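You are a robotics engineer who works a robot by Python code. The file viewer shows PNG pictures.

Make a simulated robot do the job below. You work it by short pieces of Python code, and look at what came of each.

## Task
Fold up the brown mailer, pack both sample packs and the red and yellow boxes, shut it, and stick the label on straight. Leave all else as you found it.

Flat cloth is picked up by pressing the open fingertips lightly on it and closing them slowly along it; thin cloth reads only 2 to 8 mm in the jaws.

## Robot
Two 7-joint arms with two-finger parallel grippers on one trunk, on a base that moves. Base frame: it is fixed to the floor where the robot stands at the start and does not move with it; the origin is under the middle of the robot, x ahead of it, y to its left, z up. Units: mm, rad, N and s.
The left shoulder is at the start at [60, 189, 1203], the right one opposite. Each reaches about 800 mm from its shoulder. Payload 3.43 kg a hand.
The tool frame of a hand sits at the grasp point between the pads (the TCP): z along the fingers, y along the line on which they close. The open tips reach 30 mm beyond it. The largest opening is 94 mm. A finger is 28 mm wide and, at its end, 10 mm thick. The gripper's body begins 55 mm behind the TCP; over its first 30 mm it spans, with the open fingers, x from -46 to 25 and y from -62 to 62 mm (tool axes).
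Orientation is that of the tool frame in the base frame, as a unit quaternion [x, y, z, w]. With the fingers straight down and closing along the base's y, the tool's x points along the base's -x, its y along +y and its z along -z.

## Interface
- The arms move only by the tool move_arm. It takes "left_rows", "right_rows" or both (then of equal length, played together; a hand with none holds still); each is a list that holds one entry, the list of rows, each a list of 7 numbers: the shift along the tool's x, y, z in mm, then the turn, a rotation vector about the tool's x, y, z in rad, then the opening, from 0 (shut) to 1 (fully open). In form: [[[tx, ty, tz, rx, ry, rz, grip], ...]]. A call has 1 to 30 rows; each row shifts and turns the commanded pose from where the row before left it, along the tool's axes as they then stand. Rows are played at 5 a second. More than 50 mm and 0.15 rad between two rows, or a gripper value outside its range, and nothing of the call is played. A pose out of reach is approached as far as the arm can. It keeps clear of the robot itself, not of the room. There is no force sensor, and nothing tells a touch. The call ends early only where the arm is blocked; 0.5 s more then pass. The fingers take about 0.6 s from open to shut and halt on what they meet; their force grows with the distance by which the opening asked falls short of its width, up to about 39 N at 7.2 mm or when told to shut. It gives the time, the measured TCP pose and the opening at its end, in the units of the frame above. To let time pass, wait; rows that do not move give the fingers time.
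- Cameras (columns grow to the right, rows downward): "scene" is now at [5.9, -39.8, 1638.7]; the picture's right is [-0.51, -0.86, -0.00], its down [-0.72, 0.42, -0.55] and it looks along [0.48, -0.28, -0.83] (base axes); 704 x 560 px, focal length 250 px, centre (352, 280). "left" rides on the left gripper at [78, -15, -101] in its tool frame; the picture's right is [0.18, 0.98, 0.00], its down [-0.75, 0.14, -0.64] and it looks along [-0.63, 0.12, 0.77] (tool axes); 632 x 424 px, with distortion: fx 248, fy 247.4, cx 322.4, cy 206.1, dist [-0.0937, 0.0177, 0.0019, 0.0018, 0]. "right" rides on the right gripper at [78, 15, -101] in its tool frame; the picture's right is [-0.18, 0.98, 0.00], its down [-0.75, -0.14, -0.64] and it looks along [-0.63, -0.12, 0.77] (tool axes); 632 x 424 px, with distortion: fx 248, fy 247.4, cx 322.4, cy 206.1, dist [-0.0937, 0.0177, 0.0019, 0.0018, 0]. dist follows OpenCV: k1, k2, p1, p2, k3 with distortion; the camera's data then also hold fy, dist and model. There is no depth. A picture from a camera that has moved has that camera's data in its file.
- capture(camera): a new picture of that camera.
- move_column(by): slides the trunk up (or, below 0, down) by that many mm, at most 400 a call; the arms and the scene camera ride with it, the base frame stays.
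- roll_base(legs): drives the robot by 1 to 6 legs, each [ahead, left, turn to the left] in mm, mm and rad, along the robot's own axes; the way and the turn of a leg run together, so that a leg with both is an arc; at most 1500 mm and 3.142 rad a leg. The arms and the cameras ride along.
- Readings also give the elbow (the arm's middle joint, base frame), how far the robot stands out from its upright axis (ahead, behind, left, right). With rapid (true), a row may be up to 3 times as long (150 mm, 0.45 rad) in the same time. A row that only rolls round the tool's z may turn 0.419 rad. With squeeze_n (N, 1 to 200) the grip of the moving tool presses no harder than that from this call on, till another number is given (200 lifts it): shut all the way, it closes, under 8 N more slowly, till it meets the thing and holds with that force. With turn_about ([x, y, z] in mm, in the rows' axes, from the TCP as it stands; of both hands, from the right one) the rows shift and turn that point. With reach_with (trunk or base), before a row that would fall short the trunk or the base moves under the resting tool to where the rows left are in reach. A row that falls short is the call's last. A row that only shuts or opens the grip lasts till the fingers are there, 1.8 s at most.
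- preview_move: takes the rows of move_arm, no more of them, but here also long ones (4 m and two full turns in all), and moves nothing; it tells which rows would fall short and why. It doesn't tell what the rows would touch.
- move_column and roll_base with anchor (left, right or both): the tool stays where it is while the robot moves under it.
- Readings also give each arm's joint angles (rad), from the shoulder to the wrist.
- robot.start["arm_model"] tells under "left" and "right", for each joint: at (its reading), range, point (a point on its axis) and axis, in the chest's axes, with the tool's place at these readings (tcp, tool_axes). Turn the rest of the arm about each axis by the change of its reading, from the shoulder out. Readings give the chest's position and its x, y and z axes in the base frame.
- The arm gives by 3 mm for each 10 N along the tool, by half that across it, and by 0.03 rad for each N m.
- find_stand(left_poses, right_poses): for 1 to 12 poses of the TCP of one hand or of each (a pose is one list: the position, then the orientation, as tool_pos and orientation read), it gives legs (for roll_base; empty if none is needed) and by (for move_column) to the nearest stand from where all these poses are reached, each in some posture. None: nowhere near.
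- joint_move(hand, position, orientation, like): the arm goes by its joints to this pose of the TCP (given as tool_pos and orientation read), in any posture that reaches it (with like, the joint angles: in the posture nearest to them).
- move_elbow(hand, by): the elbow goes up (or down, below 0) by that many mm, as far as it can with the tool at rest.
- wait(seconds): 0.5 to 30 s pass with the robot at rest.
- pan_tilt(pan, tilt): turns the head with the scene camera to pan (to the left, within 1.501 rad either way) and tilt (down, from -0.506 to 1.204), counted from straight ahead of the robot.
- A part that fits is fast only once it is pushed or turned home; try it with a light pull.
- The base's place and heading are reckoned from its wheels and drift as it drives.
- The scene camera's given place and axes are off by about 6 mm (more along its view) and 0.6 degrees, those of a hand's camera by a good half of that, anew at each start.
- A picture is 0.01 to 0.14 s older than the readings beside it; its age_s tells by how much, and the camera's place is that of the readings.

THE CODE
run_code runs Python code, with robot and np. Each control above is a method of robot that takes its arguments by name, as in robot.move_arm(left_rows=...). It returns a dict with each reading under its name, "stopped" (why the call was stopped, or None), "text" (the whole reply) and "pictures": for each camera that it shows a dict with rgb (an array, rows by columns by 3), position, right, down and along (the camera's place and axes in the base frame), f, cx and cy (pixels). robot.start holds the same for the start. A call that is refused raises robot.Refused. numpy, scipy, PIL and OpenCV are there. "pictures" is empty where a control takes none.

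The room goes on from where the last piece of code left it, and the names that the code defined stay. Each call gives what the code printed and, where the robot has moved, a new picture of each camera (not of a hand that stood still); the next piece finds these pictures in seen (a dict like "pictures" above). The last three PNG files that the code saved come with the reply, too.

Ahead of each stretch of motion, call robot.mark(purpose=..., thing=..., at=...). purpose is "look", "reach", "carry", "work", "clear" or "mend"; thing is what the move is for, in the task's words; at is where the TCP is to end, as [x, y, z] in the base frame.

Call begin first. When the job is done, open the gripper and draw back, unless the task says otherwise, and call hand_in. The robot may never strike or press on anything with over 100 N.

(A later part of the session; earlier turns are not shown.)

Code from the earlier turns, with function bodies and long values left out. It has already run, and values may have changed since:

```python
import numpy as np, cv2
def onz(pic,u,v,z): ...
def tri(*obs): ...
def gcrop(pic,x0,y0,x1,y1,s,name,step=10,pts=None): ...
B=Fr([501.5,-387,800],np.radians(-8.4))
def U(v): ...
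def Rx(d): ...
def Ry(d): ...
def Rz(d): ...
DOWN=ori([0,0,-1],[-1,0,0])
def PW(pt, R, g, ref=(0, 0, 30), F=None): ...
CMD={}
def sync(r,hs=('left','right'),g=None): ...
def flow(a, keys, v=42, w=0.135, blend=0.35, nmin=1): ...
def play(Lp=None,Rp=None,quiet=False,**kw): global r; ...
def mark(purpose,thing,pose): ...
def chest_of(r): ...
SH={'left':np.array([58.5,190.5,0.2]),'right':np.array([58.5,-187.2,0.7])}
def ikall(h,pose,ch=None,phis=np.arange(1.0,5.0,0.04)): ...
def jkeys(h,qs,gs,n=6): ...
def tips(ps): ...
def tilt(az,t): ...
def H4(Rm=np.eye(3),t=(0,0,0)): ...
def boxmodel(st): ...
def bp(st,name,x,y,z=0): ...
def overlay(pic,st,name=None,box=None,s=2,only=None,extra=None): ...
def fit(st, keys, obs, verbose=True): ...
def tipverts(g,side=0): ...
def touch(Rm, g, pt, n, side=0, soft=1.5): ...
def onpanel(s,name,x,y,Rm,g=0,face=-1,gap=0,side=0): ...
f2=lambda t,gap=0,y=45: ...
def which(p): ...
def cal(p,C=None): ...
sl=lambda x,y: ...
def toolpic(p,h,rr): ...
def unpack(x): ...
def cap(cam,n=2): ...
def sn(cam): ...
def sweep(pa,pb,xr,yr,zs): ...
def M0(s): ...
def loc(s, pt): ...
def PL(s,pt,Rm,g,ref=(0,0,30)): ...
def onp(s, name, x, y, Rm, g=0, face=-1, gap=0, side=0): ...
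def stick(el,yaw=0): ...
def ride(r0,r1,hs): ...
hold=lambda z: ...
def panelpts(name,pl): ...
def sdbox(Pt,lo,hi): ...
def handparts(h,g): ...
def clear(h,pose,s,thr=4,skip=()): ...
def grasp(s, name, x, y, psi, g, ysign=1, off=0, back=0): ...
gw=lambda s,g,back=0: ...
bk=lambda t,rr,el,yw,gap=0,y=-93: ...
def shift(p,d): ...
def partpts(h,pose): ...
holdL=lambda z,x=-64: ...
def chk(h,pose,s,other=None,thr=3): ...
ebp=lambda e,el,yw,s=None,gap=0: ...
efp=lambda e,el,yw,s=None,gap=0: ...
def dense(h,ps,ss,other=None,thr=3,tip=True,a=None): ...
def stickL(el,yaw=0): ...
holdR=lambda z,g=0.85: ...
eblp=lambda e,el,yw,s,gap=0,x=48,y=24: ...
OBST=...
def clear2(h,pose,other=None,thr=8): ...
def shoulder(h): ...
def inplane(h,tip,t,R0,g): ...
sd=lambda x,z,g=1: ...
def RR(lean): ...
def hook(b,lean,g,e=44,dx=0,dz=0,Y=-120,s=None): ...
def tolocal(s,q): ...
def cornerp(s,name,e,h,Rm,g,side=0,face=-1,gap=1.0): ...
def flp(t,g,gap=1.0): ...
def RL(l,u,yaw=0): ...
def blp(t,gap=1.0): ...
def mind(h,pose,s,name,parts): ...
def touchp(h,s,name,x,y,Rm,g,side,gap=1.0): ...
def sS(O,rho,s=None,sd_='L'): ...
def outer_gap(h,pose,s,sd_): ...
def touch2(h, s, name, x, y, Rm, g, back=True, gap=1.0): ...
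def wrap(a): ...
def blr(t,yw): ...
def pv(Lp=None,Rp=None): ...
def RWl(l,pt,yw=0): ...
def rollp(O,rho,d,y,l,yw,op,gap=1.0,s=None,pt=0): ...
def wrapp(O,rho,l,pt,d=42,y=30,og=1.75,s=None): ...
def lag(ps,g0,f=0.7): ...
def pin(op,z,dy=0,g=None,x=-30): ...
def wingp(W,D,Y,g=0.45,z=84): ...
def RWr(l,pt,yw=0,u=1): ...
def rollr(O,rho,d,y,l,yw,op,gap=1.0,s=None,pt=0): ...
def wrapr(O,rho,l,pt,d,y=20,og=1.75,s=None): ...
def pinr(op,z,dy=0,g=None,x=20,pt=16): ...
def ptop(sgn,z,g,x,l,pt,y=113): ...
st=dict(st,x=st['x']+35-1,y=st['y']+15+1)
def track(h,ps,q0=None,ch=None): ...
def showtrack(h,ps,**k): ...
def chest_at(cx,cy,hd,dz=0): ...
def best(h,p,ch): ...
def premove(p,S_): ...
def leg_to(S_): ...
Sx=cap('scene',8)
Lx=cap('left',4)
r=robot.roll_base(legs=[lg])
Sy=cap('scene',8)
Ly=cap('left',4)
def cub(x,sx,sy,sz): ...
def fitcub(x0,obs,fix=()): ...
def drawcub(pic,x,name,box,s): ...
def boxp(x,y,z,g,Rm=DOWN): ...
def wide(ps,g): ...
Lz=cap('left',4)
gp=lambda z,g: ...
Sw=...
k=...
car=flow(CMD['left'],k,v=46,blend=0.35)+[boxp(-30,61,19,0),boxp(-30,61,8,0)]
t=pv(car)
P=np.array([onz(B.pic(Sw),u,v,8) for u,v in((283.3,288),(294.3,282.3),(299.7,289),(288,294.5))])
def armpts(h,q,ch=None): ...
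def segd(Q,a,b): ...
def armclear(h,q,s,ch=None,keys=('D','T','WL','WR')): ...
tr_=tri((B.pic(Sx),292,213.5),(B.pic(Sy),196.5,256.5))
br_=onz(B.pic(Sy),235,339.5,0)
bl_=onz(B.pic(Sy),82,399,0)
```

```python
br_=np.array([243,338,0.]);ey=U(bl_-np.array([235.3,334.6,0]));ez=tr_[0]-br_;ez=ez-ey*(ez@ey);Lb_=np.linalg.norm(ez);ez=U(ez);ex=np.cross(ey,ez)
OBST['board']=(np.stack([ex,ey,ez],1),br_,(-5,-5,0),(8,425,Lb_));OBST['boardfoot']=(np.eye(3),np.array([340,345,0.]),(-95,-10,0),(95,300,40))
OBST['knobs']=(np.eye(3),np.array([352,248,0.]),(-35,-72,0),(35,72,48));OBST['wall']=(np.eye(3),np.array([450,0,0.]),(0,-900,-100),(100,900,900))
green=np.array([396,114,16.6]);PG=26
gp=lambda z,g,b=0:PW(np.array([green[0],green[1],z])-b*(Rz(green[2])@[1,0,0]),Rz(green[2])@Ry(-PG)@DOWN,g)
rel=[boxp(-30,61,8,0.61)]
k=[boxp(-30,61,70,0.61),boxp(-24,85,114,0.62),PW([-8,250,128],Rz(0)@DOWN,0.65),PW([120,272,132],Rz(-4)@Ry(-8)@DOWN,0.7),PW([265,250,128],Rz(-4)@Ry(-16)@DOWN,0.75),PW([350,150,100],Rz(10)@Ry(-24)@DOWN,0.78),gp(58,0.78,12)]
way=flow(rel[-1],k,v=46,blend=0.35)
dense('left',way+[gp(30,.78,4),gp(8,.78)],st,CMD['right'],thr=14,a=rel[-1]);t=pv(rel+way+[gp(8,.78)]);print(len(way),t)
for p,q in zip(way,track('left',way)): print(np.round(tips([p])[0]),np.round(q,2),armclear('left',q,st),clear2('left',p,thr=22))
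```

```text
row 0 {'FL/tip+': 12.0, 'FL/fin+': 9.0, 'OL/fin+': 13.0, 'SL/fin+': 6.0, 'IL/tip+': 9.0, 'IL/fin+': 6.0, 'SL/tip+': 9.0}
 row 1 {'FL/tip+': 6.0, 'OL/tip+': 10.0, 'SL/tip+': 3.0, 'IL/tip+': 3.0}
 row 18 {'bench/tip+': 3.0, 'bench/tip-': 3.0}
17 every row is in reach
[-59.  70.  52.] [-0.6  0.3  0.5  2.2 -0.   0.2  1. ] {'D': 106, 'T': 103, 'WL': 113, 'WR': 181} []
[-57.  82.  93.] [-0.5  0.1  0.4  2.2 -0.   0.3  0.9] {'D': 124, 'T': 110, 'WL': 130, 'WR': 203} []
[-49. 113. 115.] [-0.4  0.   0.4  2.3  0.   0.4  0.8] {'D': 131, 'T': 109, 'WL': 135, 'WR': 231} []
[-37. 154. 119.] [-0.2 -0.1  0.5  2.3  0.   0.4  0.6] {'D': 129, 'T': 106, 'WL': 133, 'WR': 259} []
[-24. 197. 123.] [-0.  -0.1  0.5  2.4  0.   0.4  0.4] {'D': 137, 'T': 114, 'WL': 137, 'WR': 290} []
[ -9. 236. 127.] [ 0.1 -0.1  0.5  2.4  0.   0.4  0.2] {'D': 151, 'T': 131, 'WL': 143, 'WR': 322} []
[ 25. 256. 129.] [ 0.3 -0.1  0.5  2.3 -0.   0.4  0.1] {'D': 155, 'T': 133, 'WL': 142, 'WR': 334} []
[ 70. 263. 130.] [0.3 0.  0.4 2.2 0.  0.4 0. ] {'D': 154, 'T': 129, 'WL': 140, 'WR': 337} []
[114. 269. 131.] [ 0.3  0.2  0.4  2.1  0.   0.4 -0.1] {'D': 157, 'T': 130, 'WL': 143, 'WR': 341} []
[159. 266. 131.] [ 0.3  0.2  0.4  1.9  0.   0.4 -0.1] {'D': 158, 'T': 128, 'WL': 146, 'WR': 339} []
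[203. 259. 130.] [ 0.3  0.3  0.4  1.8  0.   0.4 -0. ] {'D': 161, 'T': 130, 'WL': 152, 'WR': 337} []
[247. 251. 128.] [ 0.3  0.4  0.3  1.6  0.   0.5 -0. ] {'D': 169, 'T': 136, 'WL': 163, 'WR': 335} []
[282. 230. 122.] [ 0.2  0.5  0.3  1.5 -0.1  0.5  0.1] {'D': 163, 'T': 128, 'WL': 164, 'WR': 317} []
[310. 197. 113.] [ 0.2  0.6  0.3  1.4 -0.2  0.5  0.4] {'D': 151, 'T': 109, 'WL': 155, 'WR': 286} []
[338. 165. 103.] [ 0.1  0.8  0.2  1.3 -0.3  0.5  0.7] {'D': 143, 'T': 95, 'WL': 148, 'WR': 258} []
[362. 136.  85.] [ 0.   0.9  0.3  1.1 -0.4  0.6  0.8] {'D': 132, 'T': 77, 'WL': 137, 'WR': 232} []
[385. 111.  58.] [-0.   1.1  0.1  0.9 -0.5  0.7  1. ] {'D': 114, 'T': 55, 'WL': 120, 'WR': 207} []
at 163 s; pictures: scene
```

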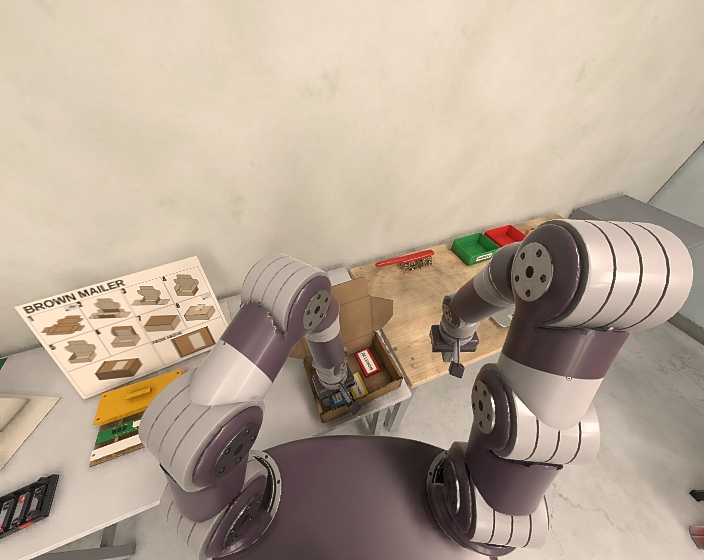

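```python
k=[boxp(-30,60,100,0.61),boxp(-24,90,122,0.62),PW([-8,250,128],Rz(0)@DOWN,0.65),PW([120,272,132],Rz(-4)@Ry(-8)@DOWN,0.7),PW([265,250,128],Rz(-4)@Ry(-16)@DOWN,0.75),PW([350,150,100],Rz(10)@Ry(-24)@DOWN,0.78),gp(58,0.78,12)]
way=flow(rel[-1],k,v=46,blend=0.35)
dense('left',way,st,CMD['right'],thr=8,a=rel[-1]);t=pv(rel+way+[gp(8,.78)]);print(len(way),t)
if 'every row' in t:
    mark('reach','green sample pack',gp(8,.78))
    play(rel+way)
    Lg=cap('left',4);gcrop(Lg,240,70,400,220,6,'a.png',10)
```

```text
row 0 {'SL/fin+': 6.0, 'IL/fin+': 6.0}
17 every row is in reach
left tip [385.6 110.7  57.9] err [ 1.2  0.1 -0.1] rot [-0.1  0.1  0. ] w 73.5 q [-0.016, 1.068, 0.168, 0.944, -0.461, 0.644, 0.986]
right tip [-108.4 -226.3  133. ] err [0.1 1.  0.3] rot [ 0.   0.1 -0. ] w 0.0 q [0.096, 0.375, -0.188, 2.534, -0.353, 0.365, 0.284]
t 167.2 chest z 1100.0 stopped None
at 167 s; pictures: scene, left, a.png
```

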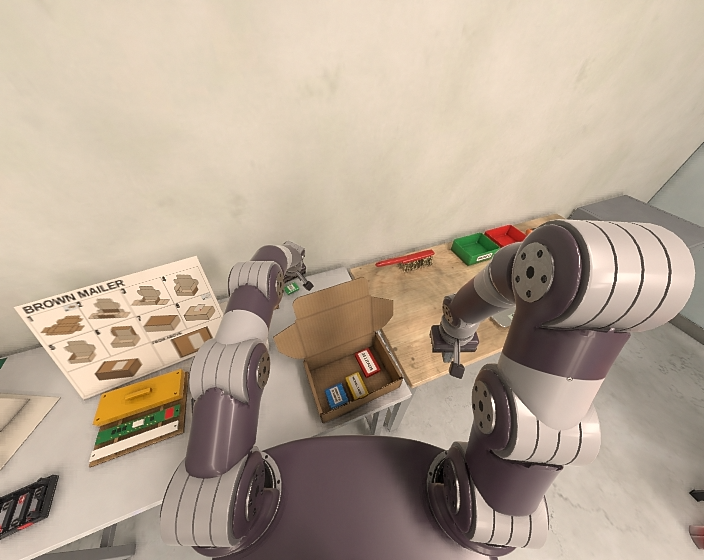

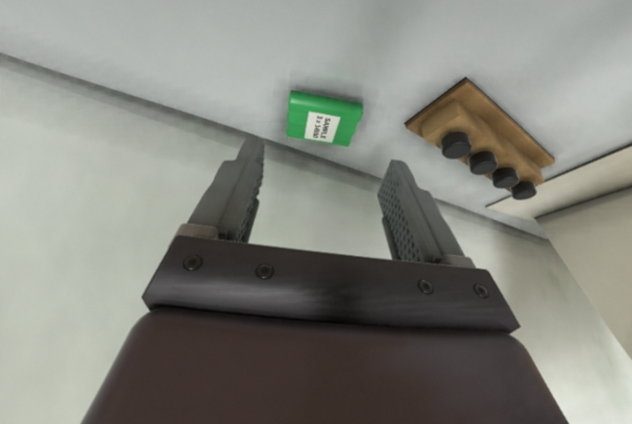

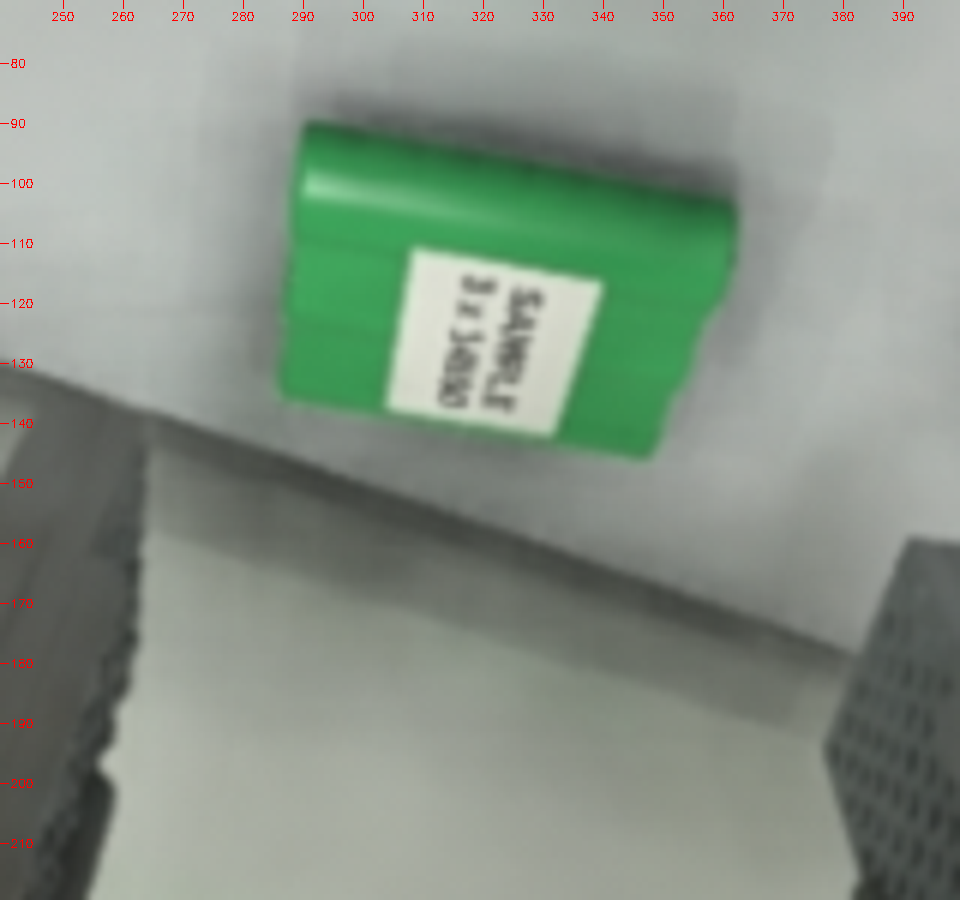

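```python
P=np.array([onz(B.pic(Lg),u,v,14.5) for u,v in((308.3,110.5),(340,116.3),(332,142.5),(303.7,137.7))]);print(np.round(P,1),P.mean(0))
yw=np.degrees(np.arctan2(*(P[1]-P[0]+P[2]-P[3])[[1,0]]))-90;print(yw,[np.round(onz(B.pic(Lg),u,v,0)) for u,v in((250,135),(380,179))])
green=np.array([P.mean(0)[0],P.mean(0)[1],yw]);assert abs(green[0]-396)<12 and abs(green[1]-114)<12
dn=[gp(30,.76,2),gp(14,.76,-4),gp(8.3,.76,-5)]
print(clear2('left',dn[-1],thr=20))
play(dn+[dn[-1],gp(8.3,0,-5)])
RG=Ry(-PG)@DOWN
k=[gp(50,0,5),PW([350,150,105],Rz(10)@Ry(-24)@DOWN,0),PW([265,250,130],Rz(-4)@Ry(-16)@DOWN,0),PW([120,272,134],Rz(-4)@Ry(-12)@DOWN,0),PW([10,250,130],Rz(0)@Ry(-12)@DOWN,0),boxp(25,80,122,0,Ry(-22)@DOWN),boxp(38,52,90,0,RG),boxp(41,50,45,0,RG)]
car=flow(CMD['left'],k,v=46,blend=0.35)+[boxp(42,50,22,0,RG),boxp(42,50,11.5,0,RG)]
dense('left',wide(car,.62),st,CMD['right'],thr=8,a=gp(8.3,.62,-5));t=pv(car);print(len(car),t)
showtrack('left',car)
```

```text
[[389.3  97.1  14.5]
 [382.9 118.4  14.5]
 [410.8 127.2  14.5]
 [417.4 105.5  14.5]] [400.1 112.   14.5]
16.767636744051188 [array([456.,  68.,   0.]), array([453., 208.,   0.])]
['knobs/tip+ 20', 'knobs/fin+ 16']
left tip [407.  113.5   6.9] err [ 2.2 -0.1 -1.4] rot [0.1 0.3 0. ] w 50.2 q [0.002, 1.295, 0.101, 0.747, -0.433, 0.675, 0.935]
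right tip [-108.7 -226.2  133.2] err [-0.2  1.2  0.5] rot [ 0.   0.1 -0. ] w 0.0 q [0.096, 0.375, -0.188, 2.534, -0.353, 0.365, 0.286]
t 169.9 chest z 1100.0 stopped None
 row 18 {'base/tip+': 4.0, 'base/tip-': 4.0, 'bench/tip+': 7.0, 'bench/tip-': 7.0}
19 every row is in reach
[392. 116.  49.] 0.00 [-0.    1.12  0.12  0.94 -0.45  0.64  0.95]
[369. 133.  82.] 0.00 [ 0.03  0.94  0.16  1.15 -0.42  0.57  0.87]
[343. 159. 105.] 0.00 [ 0.07  0.81  0.12  1.37 -0.36  0.49  0.72]
[315. 191. 115.] 0.00 [ 0.15  0.73  0.07  1.56 -0.24  0.44  0.48]
[287. 225. 124.] 0.00 [ 0.23  0.66  0.05  1.69 -0.09  0.43  0.19]
[252. 250. 130.] 0.00 [ 0.29  0.54  0.13  1.78  0.    0.42 -0.01]
[208. 259. 132.] 0.00 [ 0.31  0.44  0.12  1.96  0.02  0.37 -0.05]
[162. 266. 133.] 0.00 [ 0.33  0.28  0.25  2.05  0.03  0.33 -0.08]
[117. 269. 133.] 0.00 [ 0.33  0.15  0.31  2.18  0.04  0.29 -0.08]
[ 72. 262. 132.] 0.00 [ 0.3   0.01  0.38  2.3  -0.01  0.23  0.02]
[ 29. 252. 131.] 0.00 [ 0.23 -0.14  0.48  2.41 -0.12  0.19  0.23]
[  8. 223. 129.] 0.00 [ 0.04 -0.23  0.54  2.45 -0.46  0.17  0.77]
[  3. 179. 126.] 0.00 [-0.23 -0.24  0.61  2.39 -0.86  0.22  1.44]
[ -1. 135. 124.] 0.00 [-0.46 -0.15  0.58  2.35 -1.09  0.29  1.9 ]
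[ -2.  94. 116.] 0.00 [-0.63 -0.04  0.58  2.26 -1.2   0.36  2.18]
[ 7. 69. 87.] 0.00 [-0.69  0.04  0.72  2.1  -1.4   0.4   2.45]
[12. 62. 45.] 0.00 [-0.7   0.06  0.96  1.9  -1.55  0.41  2.62]
[13. 62. 22.] 0.00 [-0.69  0.06  1.1   1.79 -1.6   0.4   2.67]
[13. 62. 12.] 0.00 [-0.69  0.05  1.17  1.72 -1.6   0.4   2.67]
at 170 s; pictures: scene, left
```

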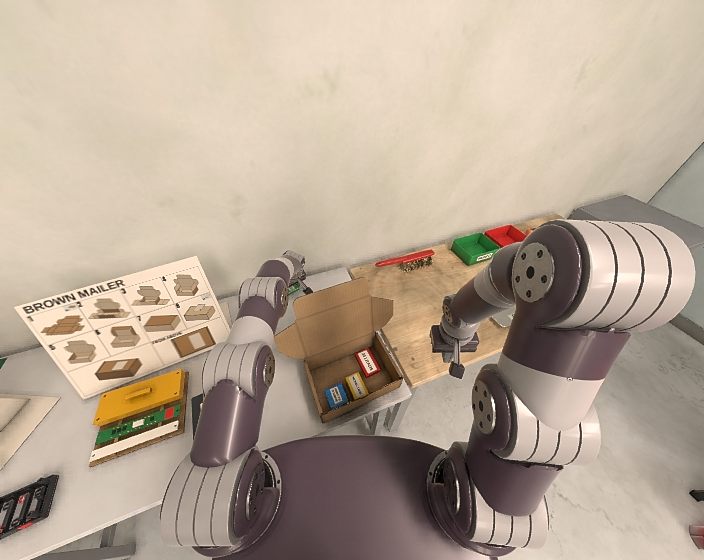

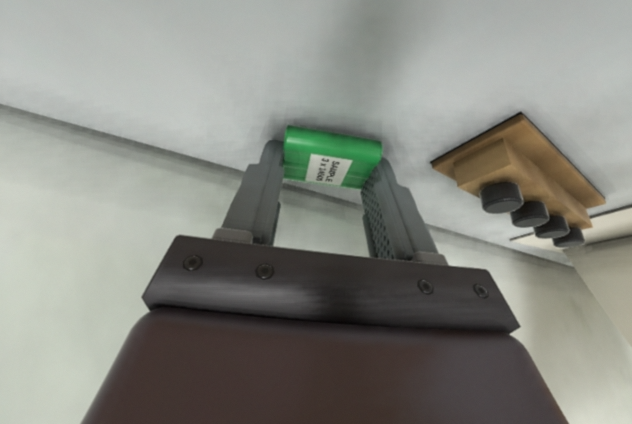

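```python
car[-1]=boxp(42,50,10.8,0,RG)
mark('carry','green sample pack',car[-1]);play(car)
pl_=cap('left',3);ps_=cap('scene',5);overlay(pl_,st,'b.png',(0,0,632,424),1.6,only=['base','B','IR','IL','F','D','WL','WR'])
```

```text
left tip [12.8 62.5 10.1] err [-0.3  0.2 -0.7] rot [-0.2  0.2  0.2] w 50.2 q [-0.682, -0.042, 1.295, 1.635, -1.492, 0.398, 2.543]
right tip [-108.8 -226.7  133. ] err [-0.3  0.7  0.3] rot [ 0.   0.1 -0. ] w 0.0 q [0.096, 0.38, -0.19, 2.531, -0.353, 0.367, 0.284]
t 174.1 chest z 1101.3 stopped None
at 174 s; pictures: scene, left, b.png
```

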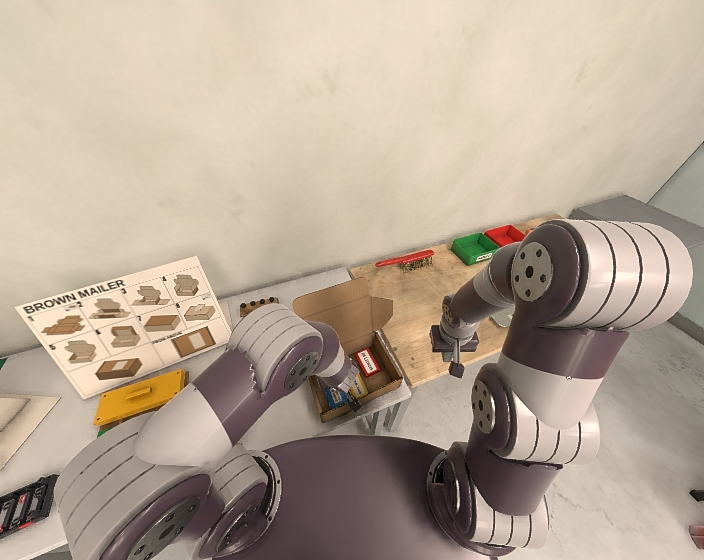

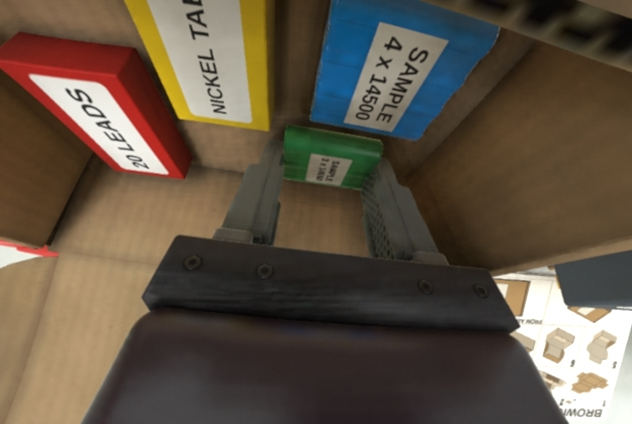

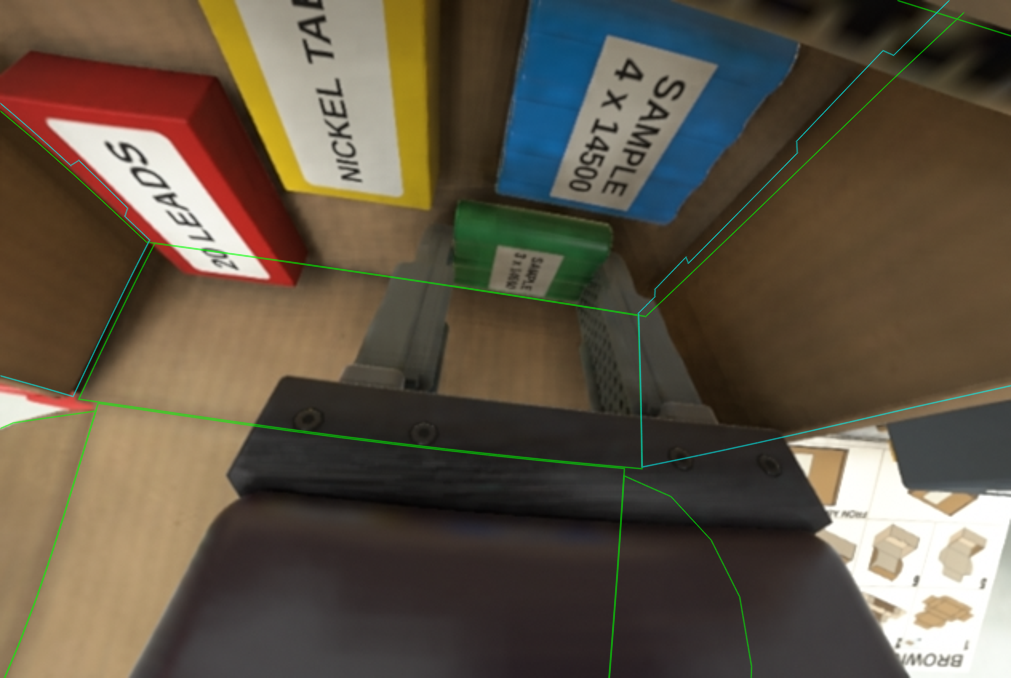

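```python
def RX(sg,l,pt,u=0,yw=0):
    # sg=+1 left, -1 right; lean outward l, pitch forward pt; u=0: closing along X with the camera outward, u=1: camera toward the robot
    return Rz(sg*yw)@Rx(-sg*l)@Ry(-pt)@Rz(-sg*90*(1-u))@DOWN
keysR={'T1':((142,-40,290),RX(-1,0,60)),'T2':((53,-40,228),RX(-1,0,50)),'W0':((98,-152,184),RX(-1,22,5)),'W1':((35,-112,183),RX(-1,22,5)),'W2':((-38,-112,94),RX(-1,22,5)),'C0':((-55,-30,160),RX(-1,0,15)),'C1':((-35,-30,108),RX(-1,0,15)),'C2':((-65,-30,70),RX(-1,0,10))}
keysL={'W0':((113,151,182),RX(1,22,0)),'W1':((35,112,183),RX(1,22,5)),'W2':((-38,112,94),RX(1,22,5)),'H':((20,120,76),RX(1,22,5))}
def bestq(h,p,ch):
    o=ikall(h,p,ch);s=''
    for nm,sel in(('A',[x for x in o if x[1][5]>0]),('B',[x for x in o if x[1][5]<=0])):
        if sel: mg,q=max(sel,key=lambda x:x[0]);s+=' %s %.2f(j4 %.1f j5 %.1f j6 %.2f j7 %.1f)'%(nm,mg,q[3],q[4],q[5],q[6])
        else: s+=' %s none'%nm+' '*30
    return s
for S_,dz in(((-341,119,-20),0),((-341,119,-20),130),((-400,40,0),130)):
    ch=chest_at(*S_,dz);print(S_,dz)
    for h,K in(('right',keysR),('left',keysL)):
        for k,(pt,Rm) in K.items(): print(' ',h[0],k,bestq(h,PL(st,pt,Rm,0),ch))
```

```text
(-341, 119, -20) 0
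  r T1  A none                               B 0.27(j4 2.1 j5 0.2 j6 -0.39 j7 -1.7)
  r T2  A 0.01(j4 2.3 j5 -2.9 j6 0.34 j7 1.4) B 0.13(j4 2.4 j5 0.2 j6 -0.42 j7 -1.7)
  r W0  A none                               B 0.18(j4 1.6 j5 -2.7 j6 -1.02 j7 0.9)
  r W1  A 0.09(j4 2.0 j5 0.5 j6 0.87 j7 -2.3) B 0.24(j4 2.0 j5 -2.6 j6 -0.87 j7 0.9)
  r W2  A 0.35(j4 2.0 j5 0.7 j6 0.60 j7 -2.7) B 0.44(j4 2.0 j5 -2.4 j6 -0.60 j7 0.5)
  r C0  A 0.15(j4 2.4 j5 -0.2 j6 0.25 j7 -1.2) B none                              
  r C1  A 0.32(j4 2.2 j5 -0.4 j6 0.09 j7 -1.0) B 0.22(j4 2.3 j5 2.4 j6 -0.06 j7 2.5)
  r C2  A 0.35(j4 2.2 j5 -0.5 j6 0.06 j7 -0.9) B 0.22(j4 2.2 j5 2.6 j6 -0.06 j7 2.2)
  l W0  A 0.29(j4 2.2 j5 0.6 j6 0.67 j7 -1.9) B 0.34(j4 2.2 j5 -2.5 j6 -0.67 j7 1.2)
  l W1  A 0.12(j4 2.4 j5 0.8 j6 0.46 j7 -1.8) B 0.12(j4 2.4 j5 -2.4 j6 -0.46 j7 1.3)
  l W2  A 0.00(j4 2.4 j5 2.0 j6 0.29 j7 -2.9) B 0.07(j4 2.5 j5 -1.1 j6 -0.31 j7 0.1)
  l H  A 0.13(j4 2.2 j5 1.7 j6 0.32 j7 -2.9) B 0.25(j4 2.3 j5 -1.3 j6 -0.33 j7 0.2)
(-341, 119, -20) 130
  r T1  A none                               B 0.51(j4 2.1 j5 0.1 j6 -0.83 j7 -1.6)
  r T2  A none                               B 0.41(j4 2.1 j5 0.1 j6 -0.85 j7 -1.6)
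  r W0  A 0.22(j4 1.7 j5 0.6 j6 0.74 j7 -2.4) B 0.31(j4 1.7 j5 -2.6 j6 -0.74 j7 0.7)
  r W1  A 0.38(j4 1.9 j5 0.8 j6 0.58 j7 -2.6) B 0.49(j4 1.9 j5 -2.4 j6 -0.58 j7 0.5)
  r W2  A 0.24(j4 1.3 j5 0.8 j6 0.54 j7 -2.8) B 0.84(j4 1.7 j5 -2.0 j6 -0.43 j7 0.0)
  r C0  A 0.21(j4 2.0 j5 -2.6 j6 0.09 j7 1.2) B 0.43(j4 2.1 j5 0.2 j6 -0.20 j7 -1.6)
  r C1  A 0.20(j4 1.6 j5 -2.3 j6 0.05 j7 0.9) B 0.62(j4 1.9 j5 0.1 j6 -0.28 j7 -1.6)
  r C2  A 0.11(j4 1.5 j5 -2.4 j6 0.04 j7 1.0) B 0.65(j4 1.9 j5 0.1 j6 -0.31 j7 -1.5)
  l W0  A 0.52(j4 2.0 j5 1.1 j6 0.43 j7 -2.5) B 0.60(j4 2.0 j5 -2.0 j6 -0.43 j7 0.7)
  l W1  A 0.13(j4 2.1 j5 1.7 j6 0.32 j7 -2.9) B 0.34(j4 2.2 j5 -1.2 j6 -0.34 j7 0.0)
  l W2  A 0.24(j4 1.9 j5 2.6 j6 0.54 j7 2.7) B 0.49(j4 2.1 j5 -0.4 j6 -0.68 j7 -0.6)
  l H  A 0.37(j4 1.9 j5 2.5 j6 0.52 j7 2.6) B 0.60(j4 2.0 j5 -0.6 j6 -0.58 j7 -0.6)
(-400, 40, 0) 130
  r T1  A 0.22(j4 1.7 j5 -2.6 j6 0.66 j7 1.3) B 0.53(j4 2.0 j5 0.4 j6 -0.80 j7 -1.7)
  r T2  A 0.22(j4 1.9 j5 -2.6 j6 0.71 j7 1.5) B 0.44(j4 2.1 j5 0.5 j6 -0.82 j7 -1.6)
  r W0  A 0.33(j4 1.8 j5 0.7 j6 0.63 j7 -2.4) B 0.41(j4 1.8 j5 -2.4 j6 -0.63 j7 0.7)
  r W1  A 0.43(j4 1.8 j5 0.9 j6 0.53 j7 -2.5) B 0.64(j4 1.9 j5 -2.2 j6 -0.50 j7 0.6)
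  r W2  A 0.33(j4 2.1 j5 1.8 j6 0.40 j7 2.7) B 0.75(j4 1.8 j5 -1.6 j6 -0.39 j7 -0.2)
  r C0  A 0.44(j4 2.1 j5 -2.4 j6 0.18 j7 1.3) B 0.48(j4 2.1 j5 0.7 j6 -0.18 j7 -1.8)
  r C1  A 0.45(j4 1.7 j5 -2.3 j6 0.15 j7 1.2) B 0.66(j4 1.9 j5 0.5 j6 -0.24 j7 -1.6)
  r C2  A 0.38(j4 1.6 j5 -2.5 j6 0.12 j7 1.4) B 0.70(j4 1.8 j5 0.3 j6 -0.23 j7 -1.5)
  l W0  A 0.34(j4 1.8 j5 0.7 j6 0.62 j7 -2.2) B 0.42(j4 1.8 j5 -2.4 j6 -0.62 j7 1.0)
  l W1  A 0.54(j4 1.8 j5 1.1 j6 0.41 j7 -2.5) B 0.64(j4 1.9 j5 -2.0 j6 -0.40 j7 0.6)
  l W2  A 0.41(j4 2.2 j5 2.3 j6 0.49 j7 2.6) B 0.68(j4 1.8 j5 -1.1 j6 -0.40 j7 -0.3)
  l H  A 0.34(j4 1.3 j5 1.3 j6 0.39 j7 -2.7) B 0.85(j4 1.7 j5 -1.4 j6 -0.38 j7 -0.1)
at 174 s; pictures: none, as the robot has not moved
```

```python
gcrop(Ly,370,0,632,200,4.1,'a.png',20)
gcrop(Lz,0,130,200,350,5,'b.png',20)
gcrop(Lx,70,0,330,60,4.1,'c.png',20)
```

```text
at 174 s; pictures: a.png, b.png, c.png
```

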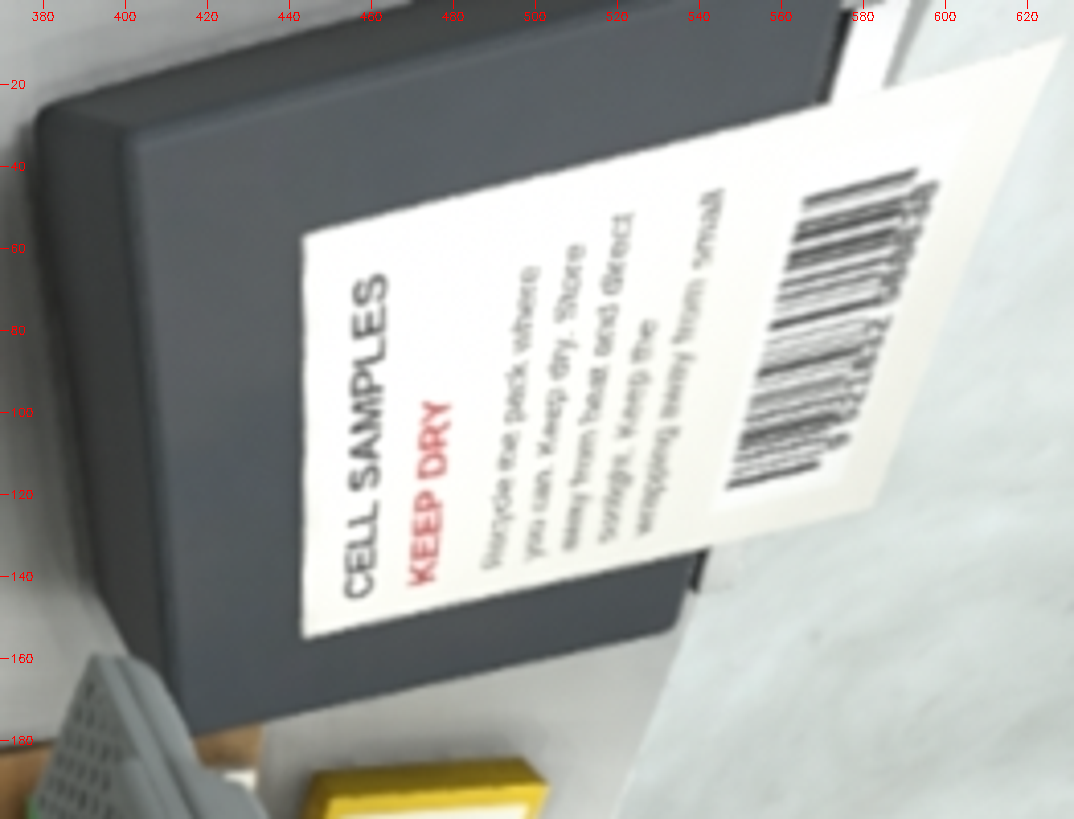

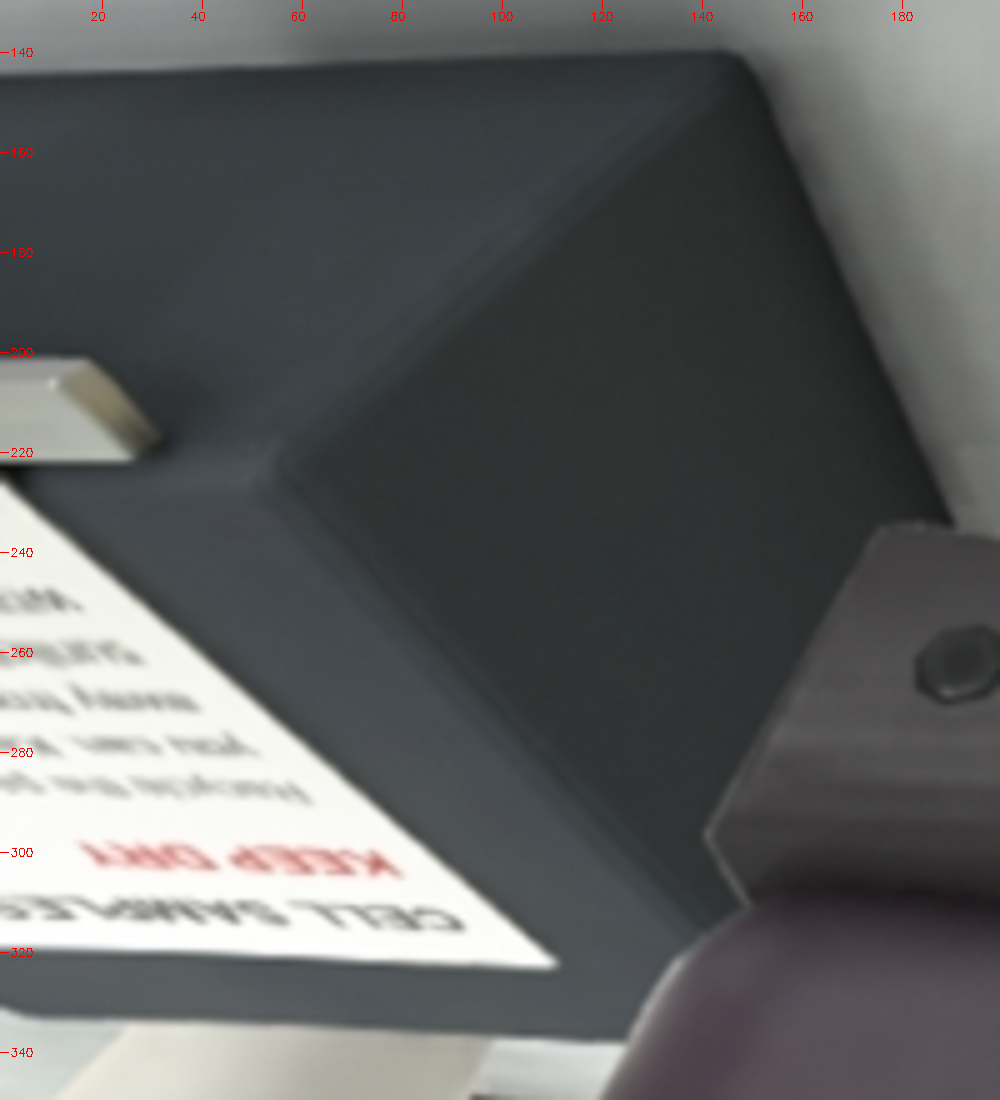

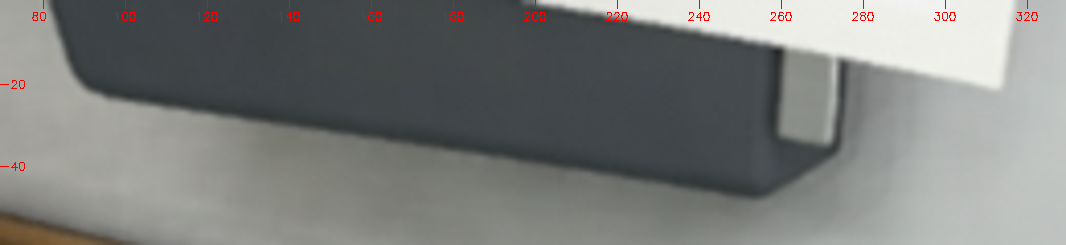

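```python
mark('clear','green sample pack',shift(CMD['left'],(0,0,100)))
play([boxp(42,50,10.8,0.62,RG)],quiet=True)
r=robot.move_column(by=100);print(r['text'][:420]);sync(r)
Sa=cap('scene',8);La=cap('left',3);Ra=cap('right',3)
overlay(Sa,st,'a.png',(250,270,430,440),5.5)
overlay(La,st,'b.png',(0,0,632,424),1.6)
overlay(Ra,st,'c.png',(340,0,632,424),2.2)
```

```text
time: 176.5
left_tool_pos: [512.9, -326.2, 939.4]
left_orientation: [0.04, 0.974, -0.011, 0.222]
left_width: 58.5
left_joint angles: [-0.681, -0.047, 1.3, 1.632, -1.482, 0.396, 2.531]
left_elbow: [381.3, -223.6, 1374.0]
right_tool_pos: [363.4, -592.1, 1061.4]
right_orientation: [0.272, 0.96, -0.07, 0.015]
right_width: 0.0
right_joint angles: [0.096, 0.38, -0.192, 2.529, -0.351, 0.368, 0.283]
right_elbow: [244.6, -480
at 176 s; pictures: scene, right, left, a.png, b.png, c.png
```

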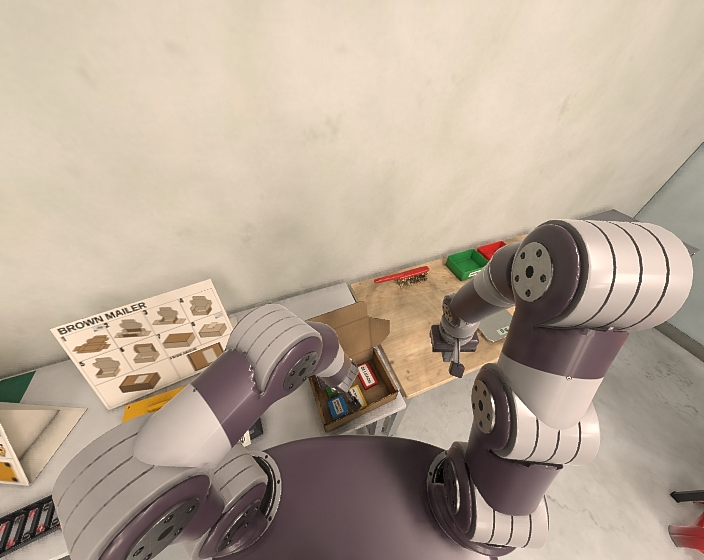

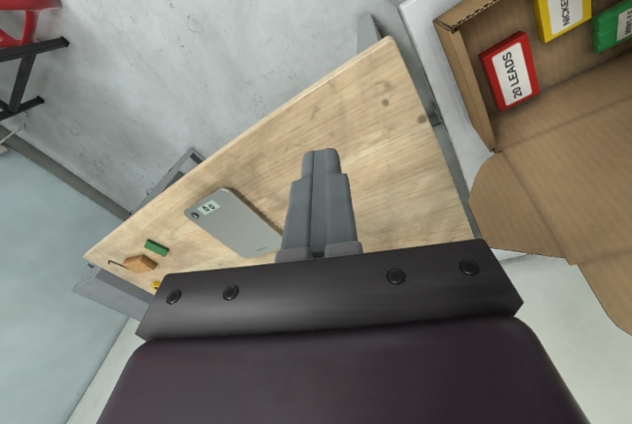

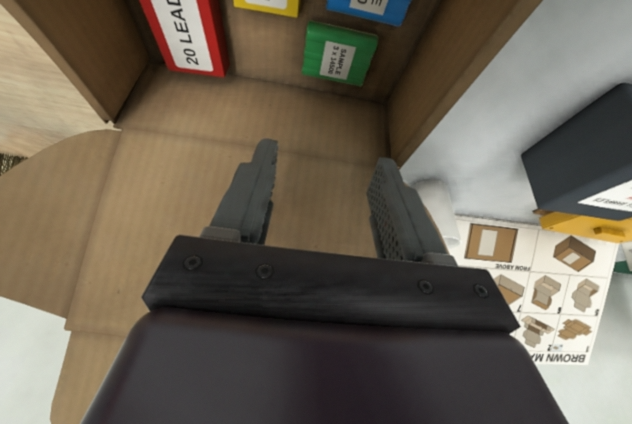

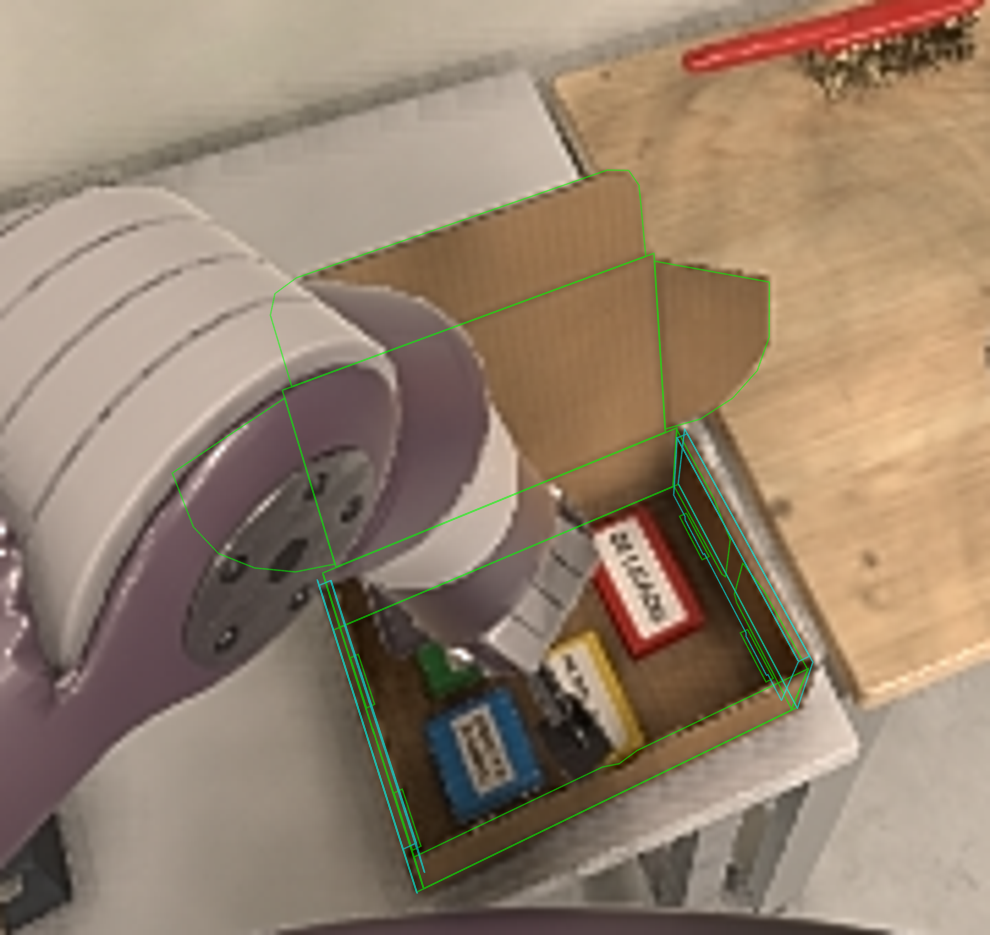

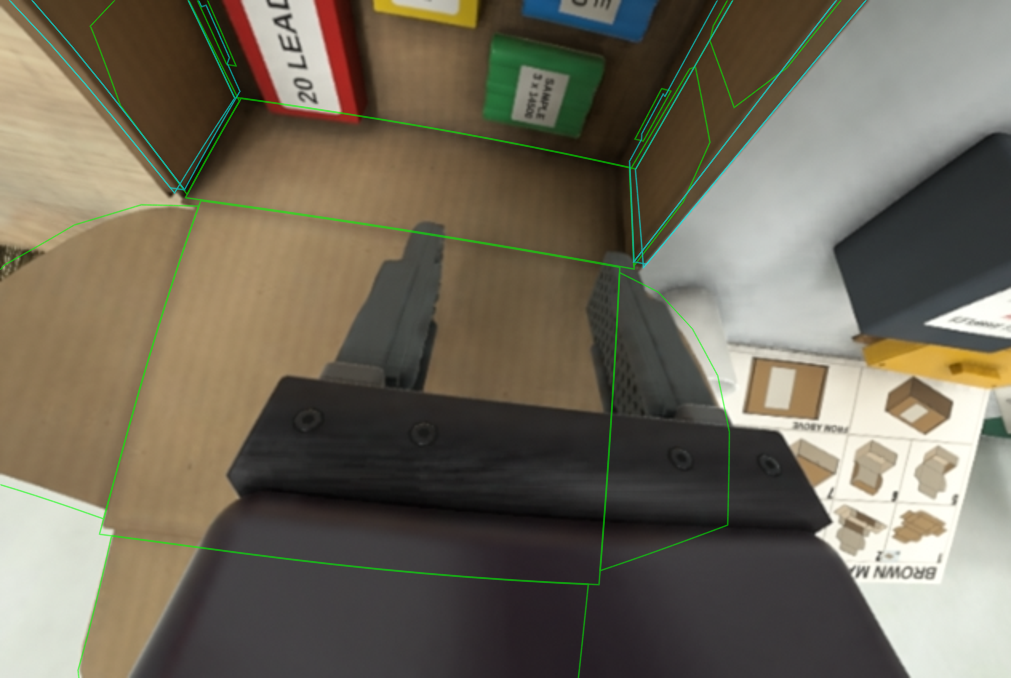

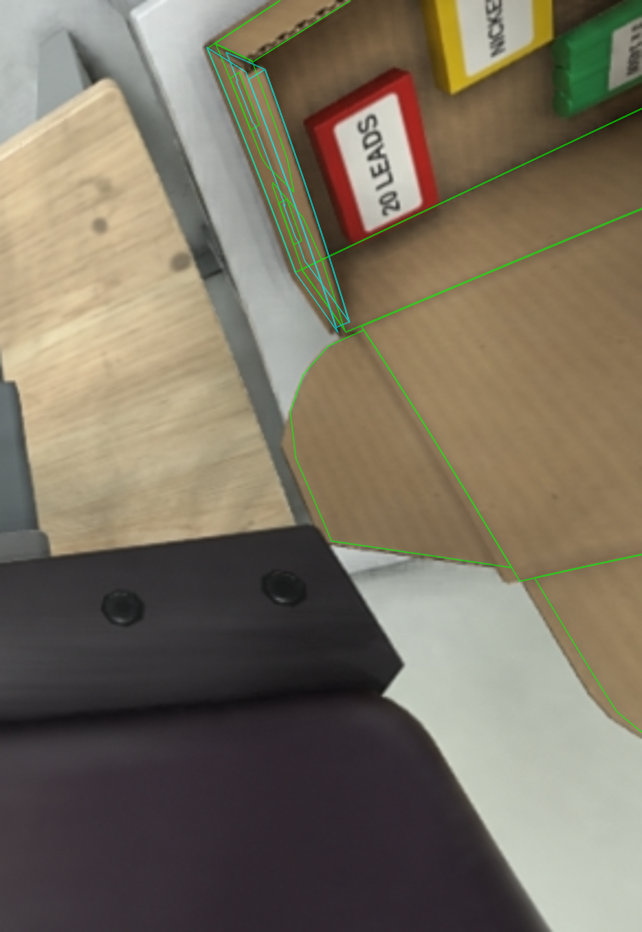

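```python
st=dict(st,B=87.5,D=-9,T=-1,WR=22,WL=0)
def sL_(psi,T=None,s=None,**k):
    s=dict(s or st,**k);s['D']=90-psi-s['B']
    if T is not None: s['T']=T
    return s
PT_=55;YT=-35
def tuckp(psi,T,gap=0.5,s_=18,pt=PT_):
    s=sL_(psi,T);Rm=RX(-1,0,pt)
    if T-psi<pt-3:
        return PW(bp(s,'T',67,YT,0),Rz(s['yaw'])@Rm,0,(0,9.5+gap+1,30-s_))
    return touch2('right',s,'T',67-s_,YT,Rm,0,True,gap+0.5)
tt=[(11.5,-1),(3,1),(-4,4),(-1,15),(3,28),(6,42),(8,56),(8,70),(8,83),(8,95),(8,105)]
tk=[tuckp(*t) for t in tt];tks=[sL_(*t) for t in tt]
for t,p,s in zip(tt,tk,tks): print(t,np.round(tolocal(st,tips([p])[0]),1),clear('right',p,s,3))
abvT=shift(tk[0],(3,0,22))
kR=[PW([-60,-170,275],RX(-1,0,0,0.75)@Rz(0) if False else tilt(-15,22)@Rz(20)@DOWN,0),PW([40,-75,322],tilt(0,45)@Rz(70)@DOWN,0),abvT]
wayR=flow(CMD['right'],kR,blend=0.4)+[shift(tk[0],(1,0,6))]
def wingp(sg,W,psi,l=22,pt=0,yw=0,e=50,h=112,gap=1.0,s=None,u=None):
    s=sL_(psi,s=s,**{('WL' if sg>0 else 'WR'):W})
    return cornerp(s,'WL' if sg>0 else 'WR',e,-sg*h,RX(sg,l,pt,(1 if sg>0 else 0) if u is None else u,yw),0,0,gap=gap)
wl0=wingp(1,0,11.5,gap=12,e=46)
kL=[PL(st,[20,135,140],RX(1,10,18,1),0.3),PL(st,[55,212,175],RX(1,18,8,1),0),PL(st,[122,204,186],RX(1,22,0,1),0),wl0]
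wayL=flow(CMD['left'],kL,blend=0.3)
print(len(wayR),len(wayL));dense('right',wayR,st,wayL,thr=6);dense('left',wayL,st,wayR,thr=8)
print(pv(wayL,wayR));showtrack('right',wayR+tk[1:]);showtrack('left',wayL)
```

```text
(11.5, -1) [145.5 -35.  287. ] ['T/tip+ -0']
(3, 1) [111.  -35.  291.4] ['T/tip+ 0']
(-4, 4) [ 80.8 -35.  290.6] ['T/tip+ 0']
(-1, 15) [ 79.6 -35.  289. ] ['T/tip+ 0']
(3, 28) [ 80.4 -35.  285.1] ['T/tip+ -0']
(6, 42) [ 77.2 -35.  278. ] ['T/tip+ 0']
(8, 56) [ 72.1 -35.  268. ] ['T/tip+ -0']
(8, 70) [ 64.2 -35.  257.5] ['T/tip+ 1']
(8, 83) [ 59.6 -35.  247.4] ['T/tip+ 1']
(8, 95) [ 57.5 -35.  237.3] ['T/tip+ 1']
(8, 105) [ 57.3 -35.  228.8] ['T/tip+ 1']
18 8
 row 17 {'T/tip+': 5.0}
 row 7 {'WL/tip-': 7.0}
left hand would fall short: row 2, 3, 4, 5 (row 2: joint 2, 7 at its end (1 is at the shoulder); short by 11.0 mm and 0.035 rad; another posture of the arm reaches the last pose; with reach_with the robot looks for a place from which the rows are in reach)
right hand would fall short: row 10 (row 10: joint 2 at its end (1 is at the shoulder); short by 5.0 mm and 0.035 rad; another posture of the arm reaches the last pose; with reach_with the robot looks for a place from which the rows are in reach)
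[ -99. -219.  238.] 0.00 [ 0.08  0.23  0.03  2.44 -0.35  0.33  0.18]
[ -92. -210.  245.] 0.00 [ 0.05  0.06  0.27  2.34 -0.32  0.32  0.06]
[ -84. -201.  252.] 0.00 [ 0.03 -0.01  0.32  2.33 -0.28  0.28 -0.07]
[ -77. -192.  259.] 0.00 [ 0.01 -0.07  0.36  2.33 -0.21  0.25 -0.23]
[ -70. -183.  266.] 0.00 [-0.   -0.13  0.4   2.33 -0.1   0.22 -0.44]
[ -62. -173.  273.] 0.00 [-0.02 -0.12  0.35  2.38  0.06  0.17 -0.7 ]
[ -51. -162.  279.] 0.00 [-0.06 -0.12  0.32  2.4   0.13  0.12 -0.84]
[ -37. -149.  285.] 0.00 [-0.12 -0.13  0.32  2.41 -0.02  0.06 -0.75]
[ -23. -137.  292.] 0.00 [-0.18 -0.25  0.49  2.31 -0.36  0.04 -0.48]
[  -9. -124.  298.] 0.00 [-0.23 -0.09  0.25  2.45  0.31 -0.08 -1.21]
[   5. -110.  305.] 0.00 [-0.27 -0.15  0.37  2.38  0.24 -0.11 -1.23]
[ 18. -97. 311.] 0.00 [-0.31 -0.15  0.38  2.36  0.15 -0.17 -1.22]
[ 32. -83. 318.] 0.00 [-0.34 -0.14  0.4   2.34  0.07 -0.22 -1.23]
[ 50. -68. 320.] 0.00 [-0.38 -0.1   0.41  2.31  0.08 -0.29 -1.32]
[ 75. -51. 317.] 0.00 [-0.44 -0.    0.39  2.28  0.14 -0.38 -1.46]
[100. -34. 313.] 0.00 [-0.48  0.07  0.42  2.2   0.17 -0.45 -1.57]
[125. -16. 309.] 0.00 [-0.52  0.16  0.4   2.14  0.17 -0.52 -1.66]
[123. -16. 293.] 0.00 [-0.52  0.14  0.51  2.09  0.16 -0.56 -1.65]
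[ 88. -18. 291.] 0.00 [-0.53  0.04  0.58  2.19  0.16 -0.62 -1.64]
[ 57. -20. 291.] 0.00 [-0.55 -0.02  0.58  2.3   0.17 -0.68 -1.63]
[ 56. -20. 289.] 0.00 [-0.55 -0.04  0.61  2.28  0.17 -0.68 -1.63]
[ 57. -20. 285.] 0.00 [-0.55 -0.01  0.6   2.29  0.17 -0.7  -1.63]
[ 54. -20. 278.] 0.00 [-0.55 -0.03  0.66  2.27  0.17 -0.72 -1.62]
[ 49. -21. 268.] 0.00 [-0.55 -0.03  0.71  2.26  0.16 -0.76 -1.61]
[ 41. -21. 257.] 0.00 [-0.56 -0.01  0.74  2.27  0.16 -0.82 -1.6 ]
[ 36. -21. 247.] 0.00 [-0.56 -0.    0.79  2.26  0.16 -0.86 -1.59]
[ 34. -22. 237.] 0.00 [-0.56  0.02  0.82  2.24  0.16 -0.9  -1.58]
[ 34. -22. 229.] 0.00 [-0.56  0.03  0.86  2.21  0.15 -0.92 -1.58]
[  3.  97. 124.] 0.49 [-0.56 -0.18  1.28  1.84 -1.86  0.3   2.82]
[ -9. 131. 135.] 0.36 [-0.39  0.04  0.89  2.25  0.38 -0.4   0.46]
[ -7. 164. 148.] 0.23 [-0.11 -0.05  0.88  2.33 -0.1  -0.36  0.66]
[  5. 196. 162.] 0.11 [ 0.2   0.06  0.67  2.41 -0.69 -0.33  0.93]
[ 22. 221. 175.] 0.01 [ 0.41  0.22  0.41  2.45 -1.33 -0.32  1.37]
[ 56. 223. 182.] 0.00 [ 0.45  0.38  0.21  2.37 -1.91 -0.38  1.92]
[ 83. 209. 184.] 0.00 [ 0.41  0.43  0.21  2.22 -2.16 -0.47  2.22]
[ 91. 173. 180.] 0.00 [ 0.29  0.41  0.29  2.14 -2.12 -0.45  2.31]
at 176 s; pictures: scene
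```

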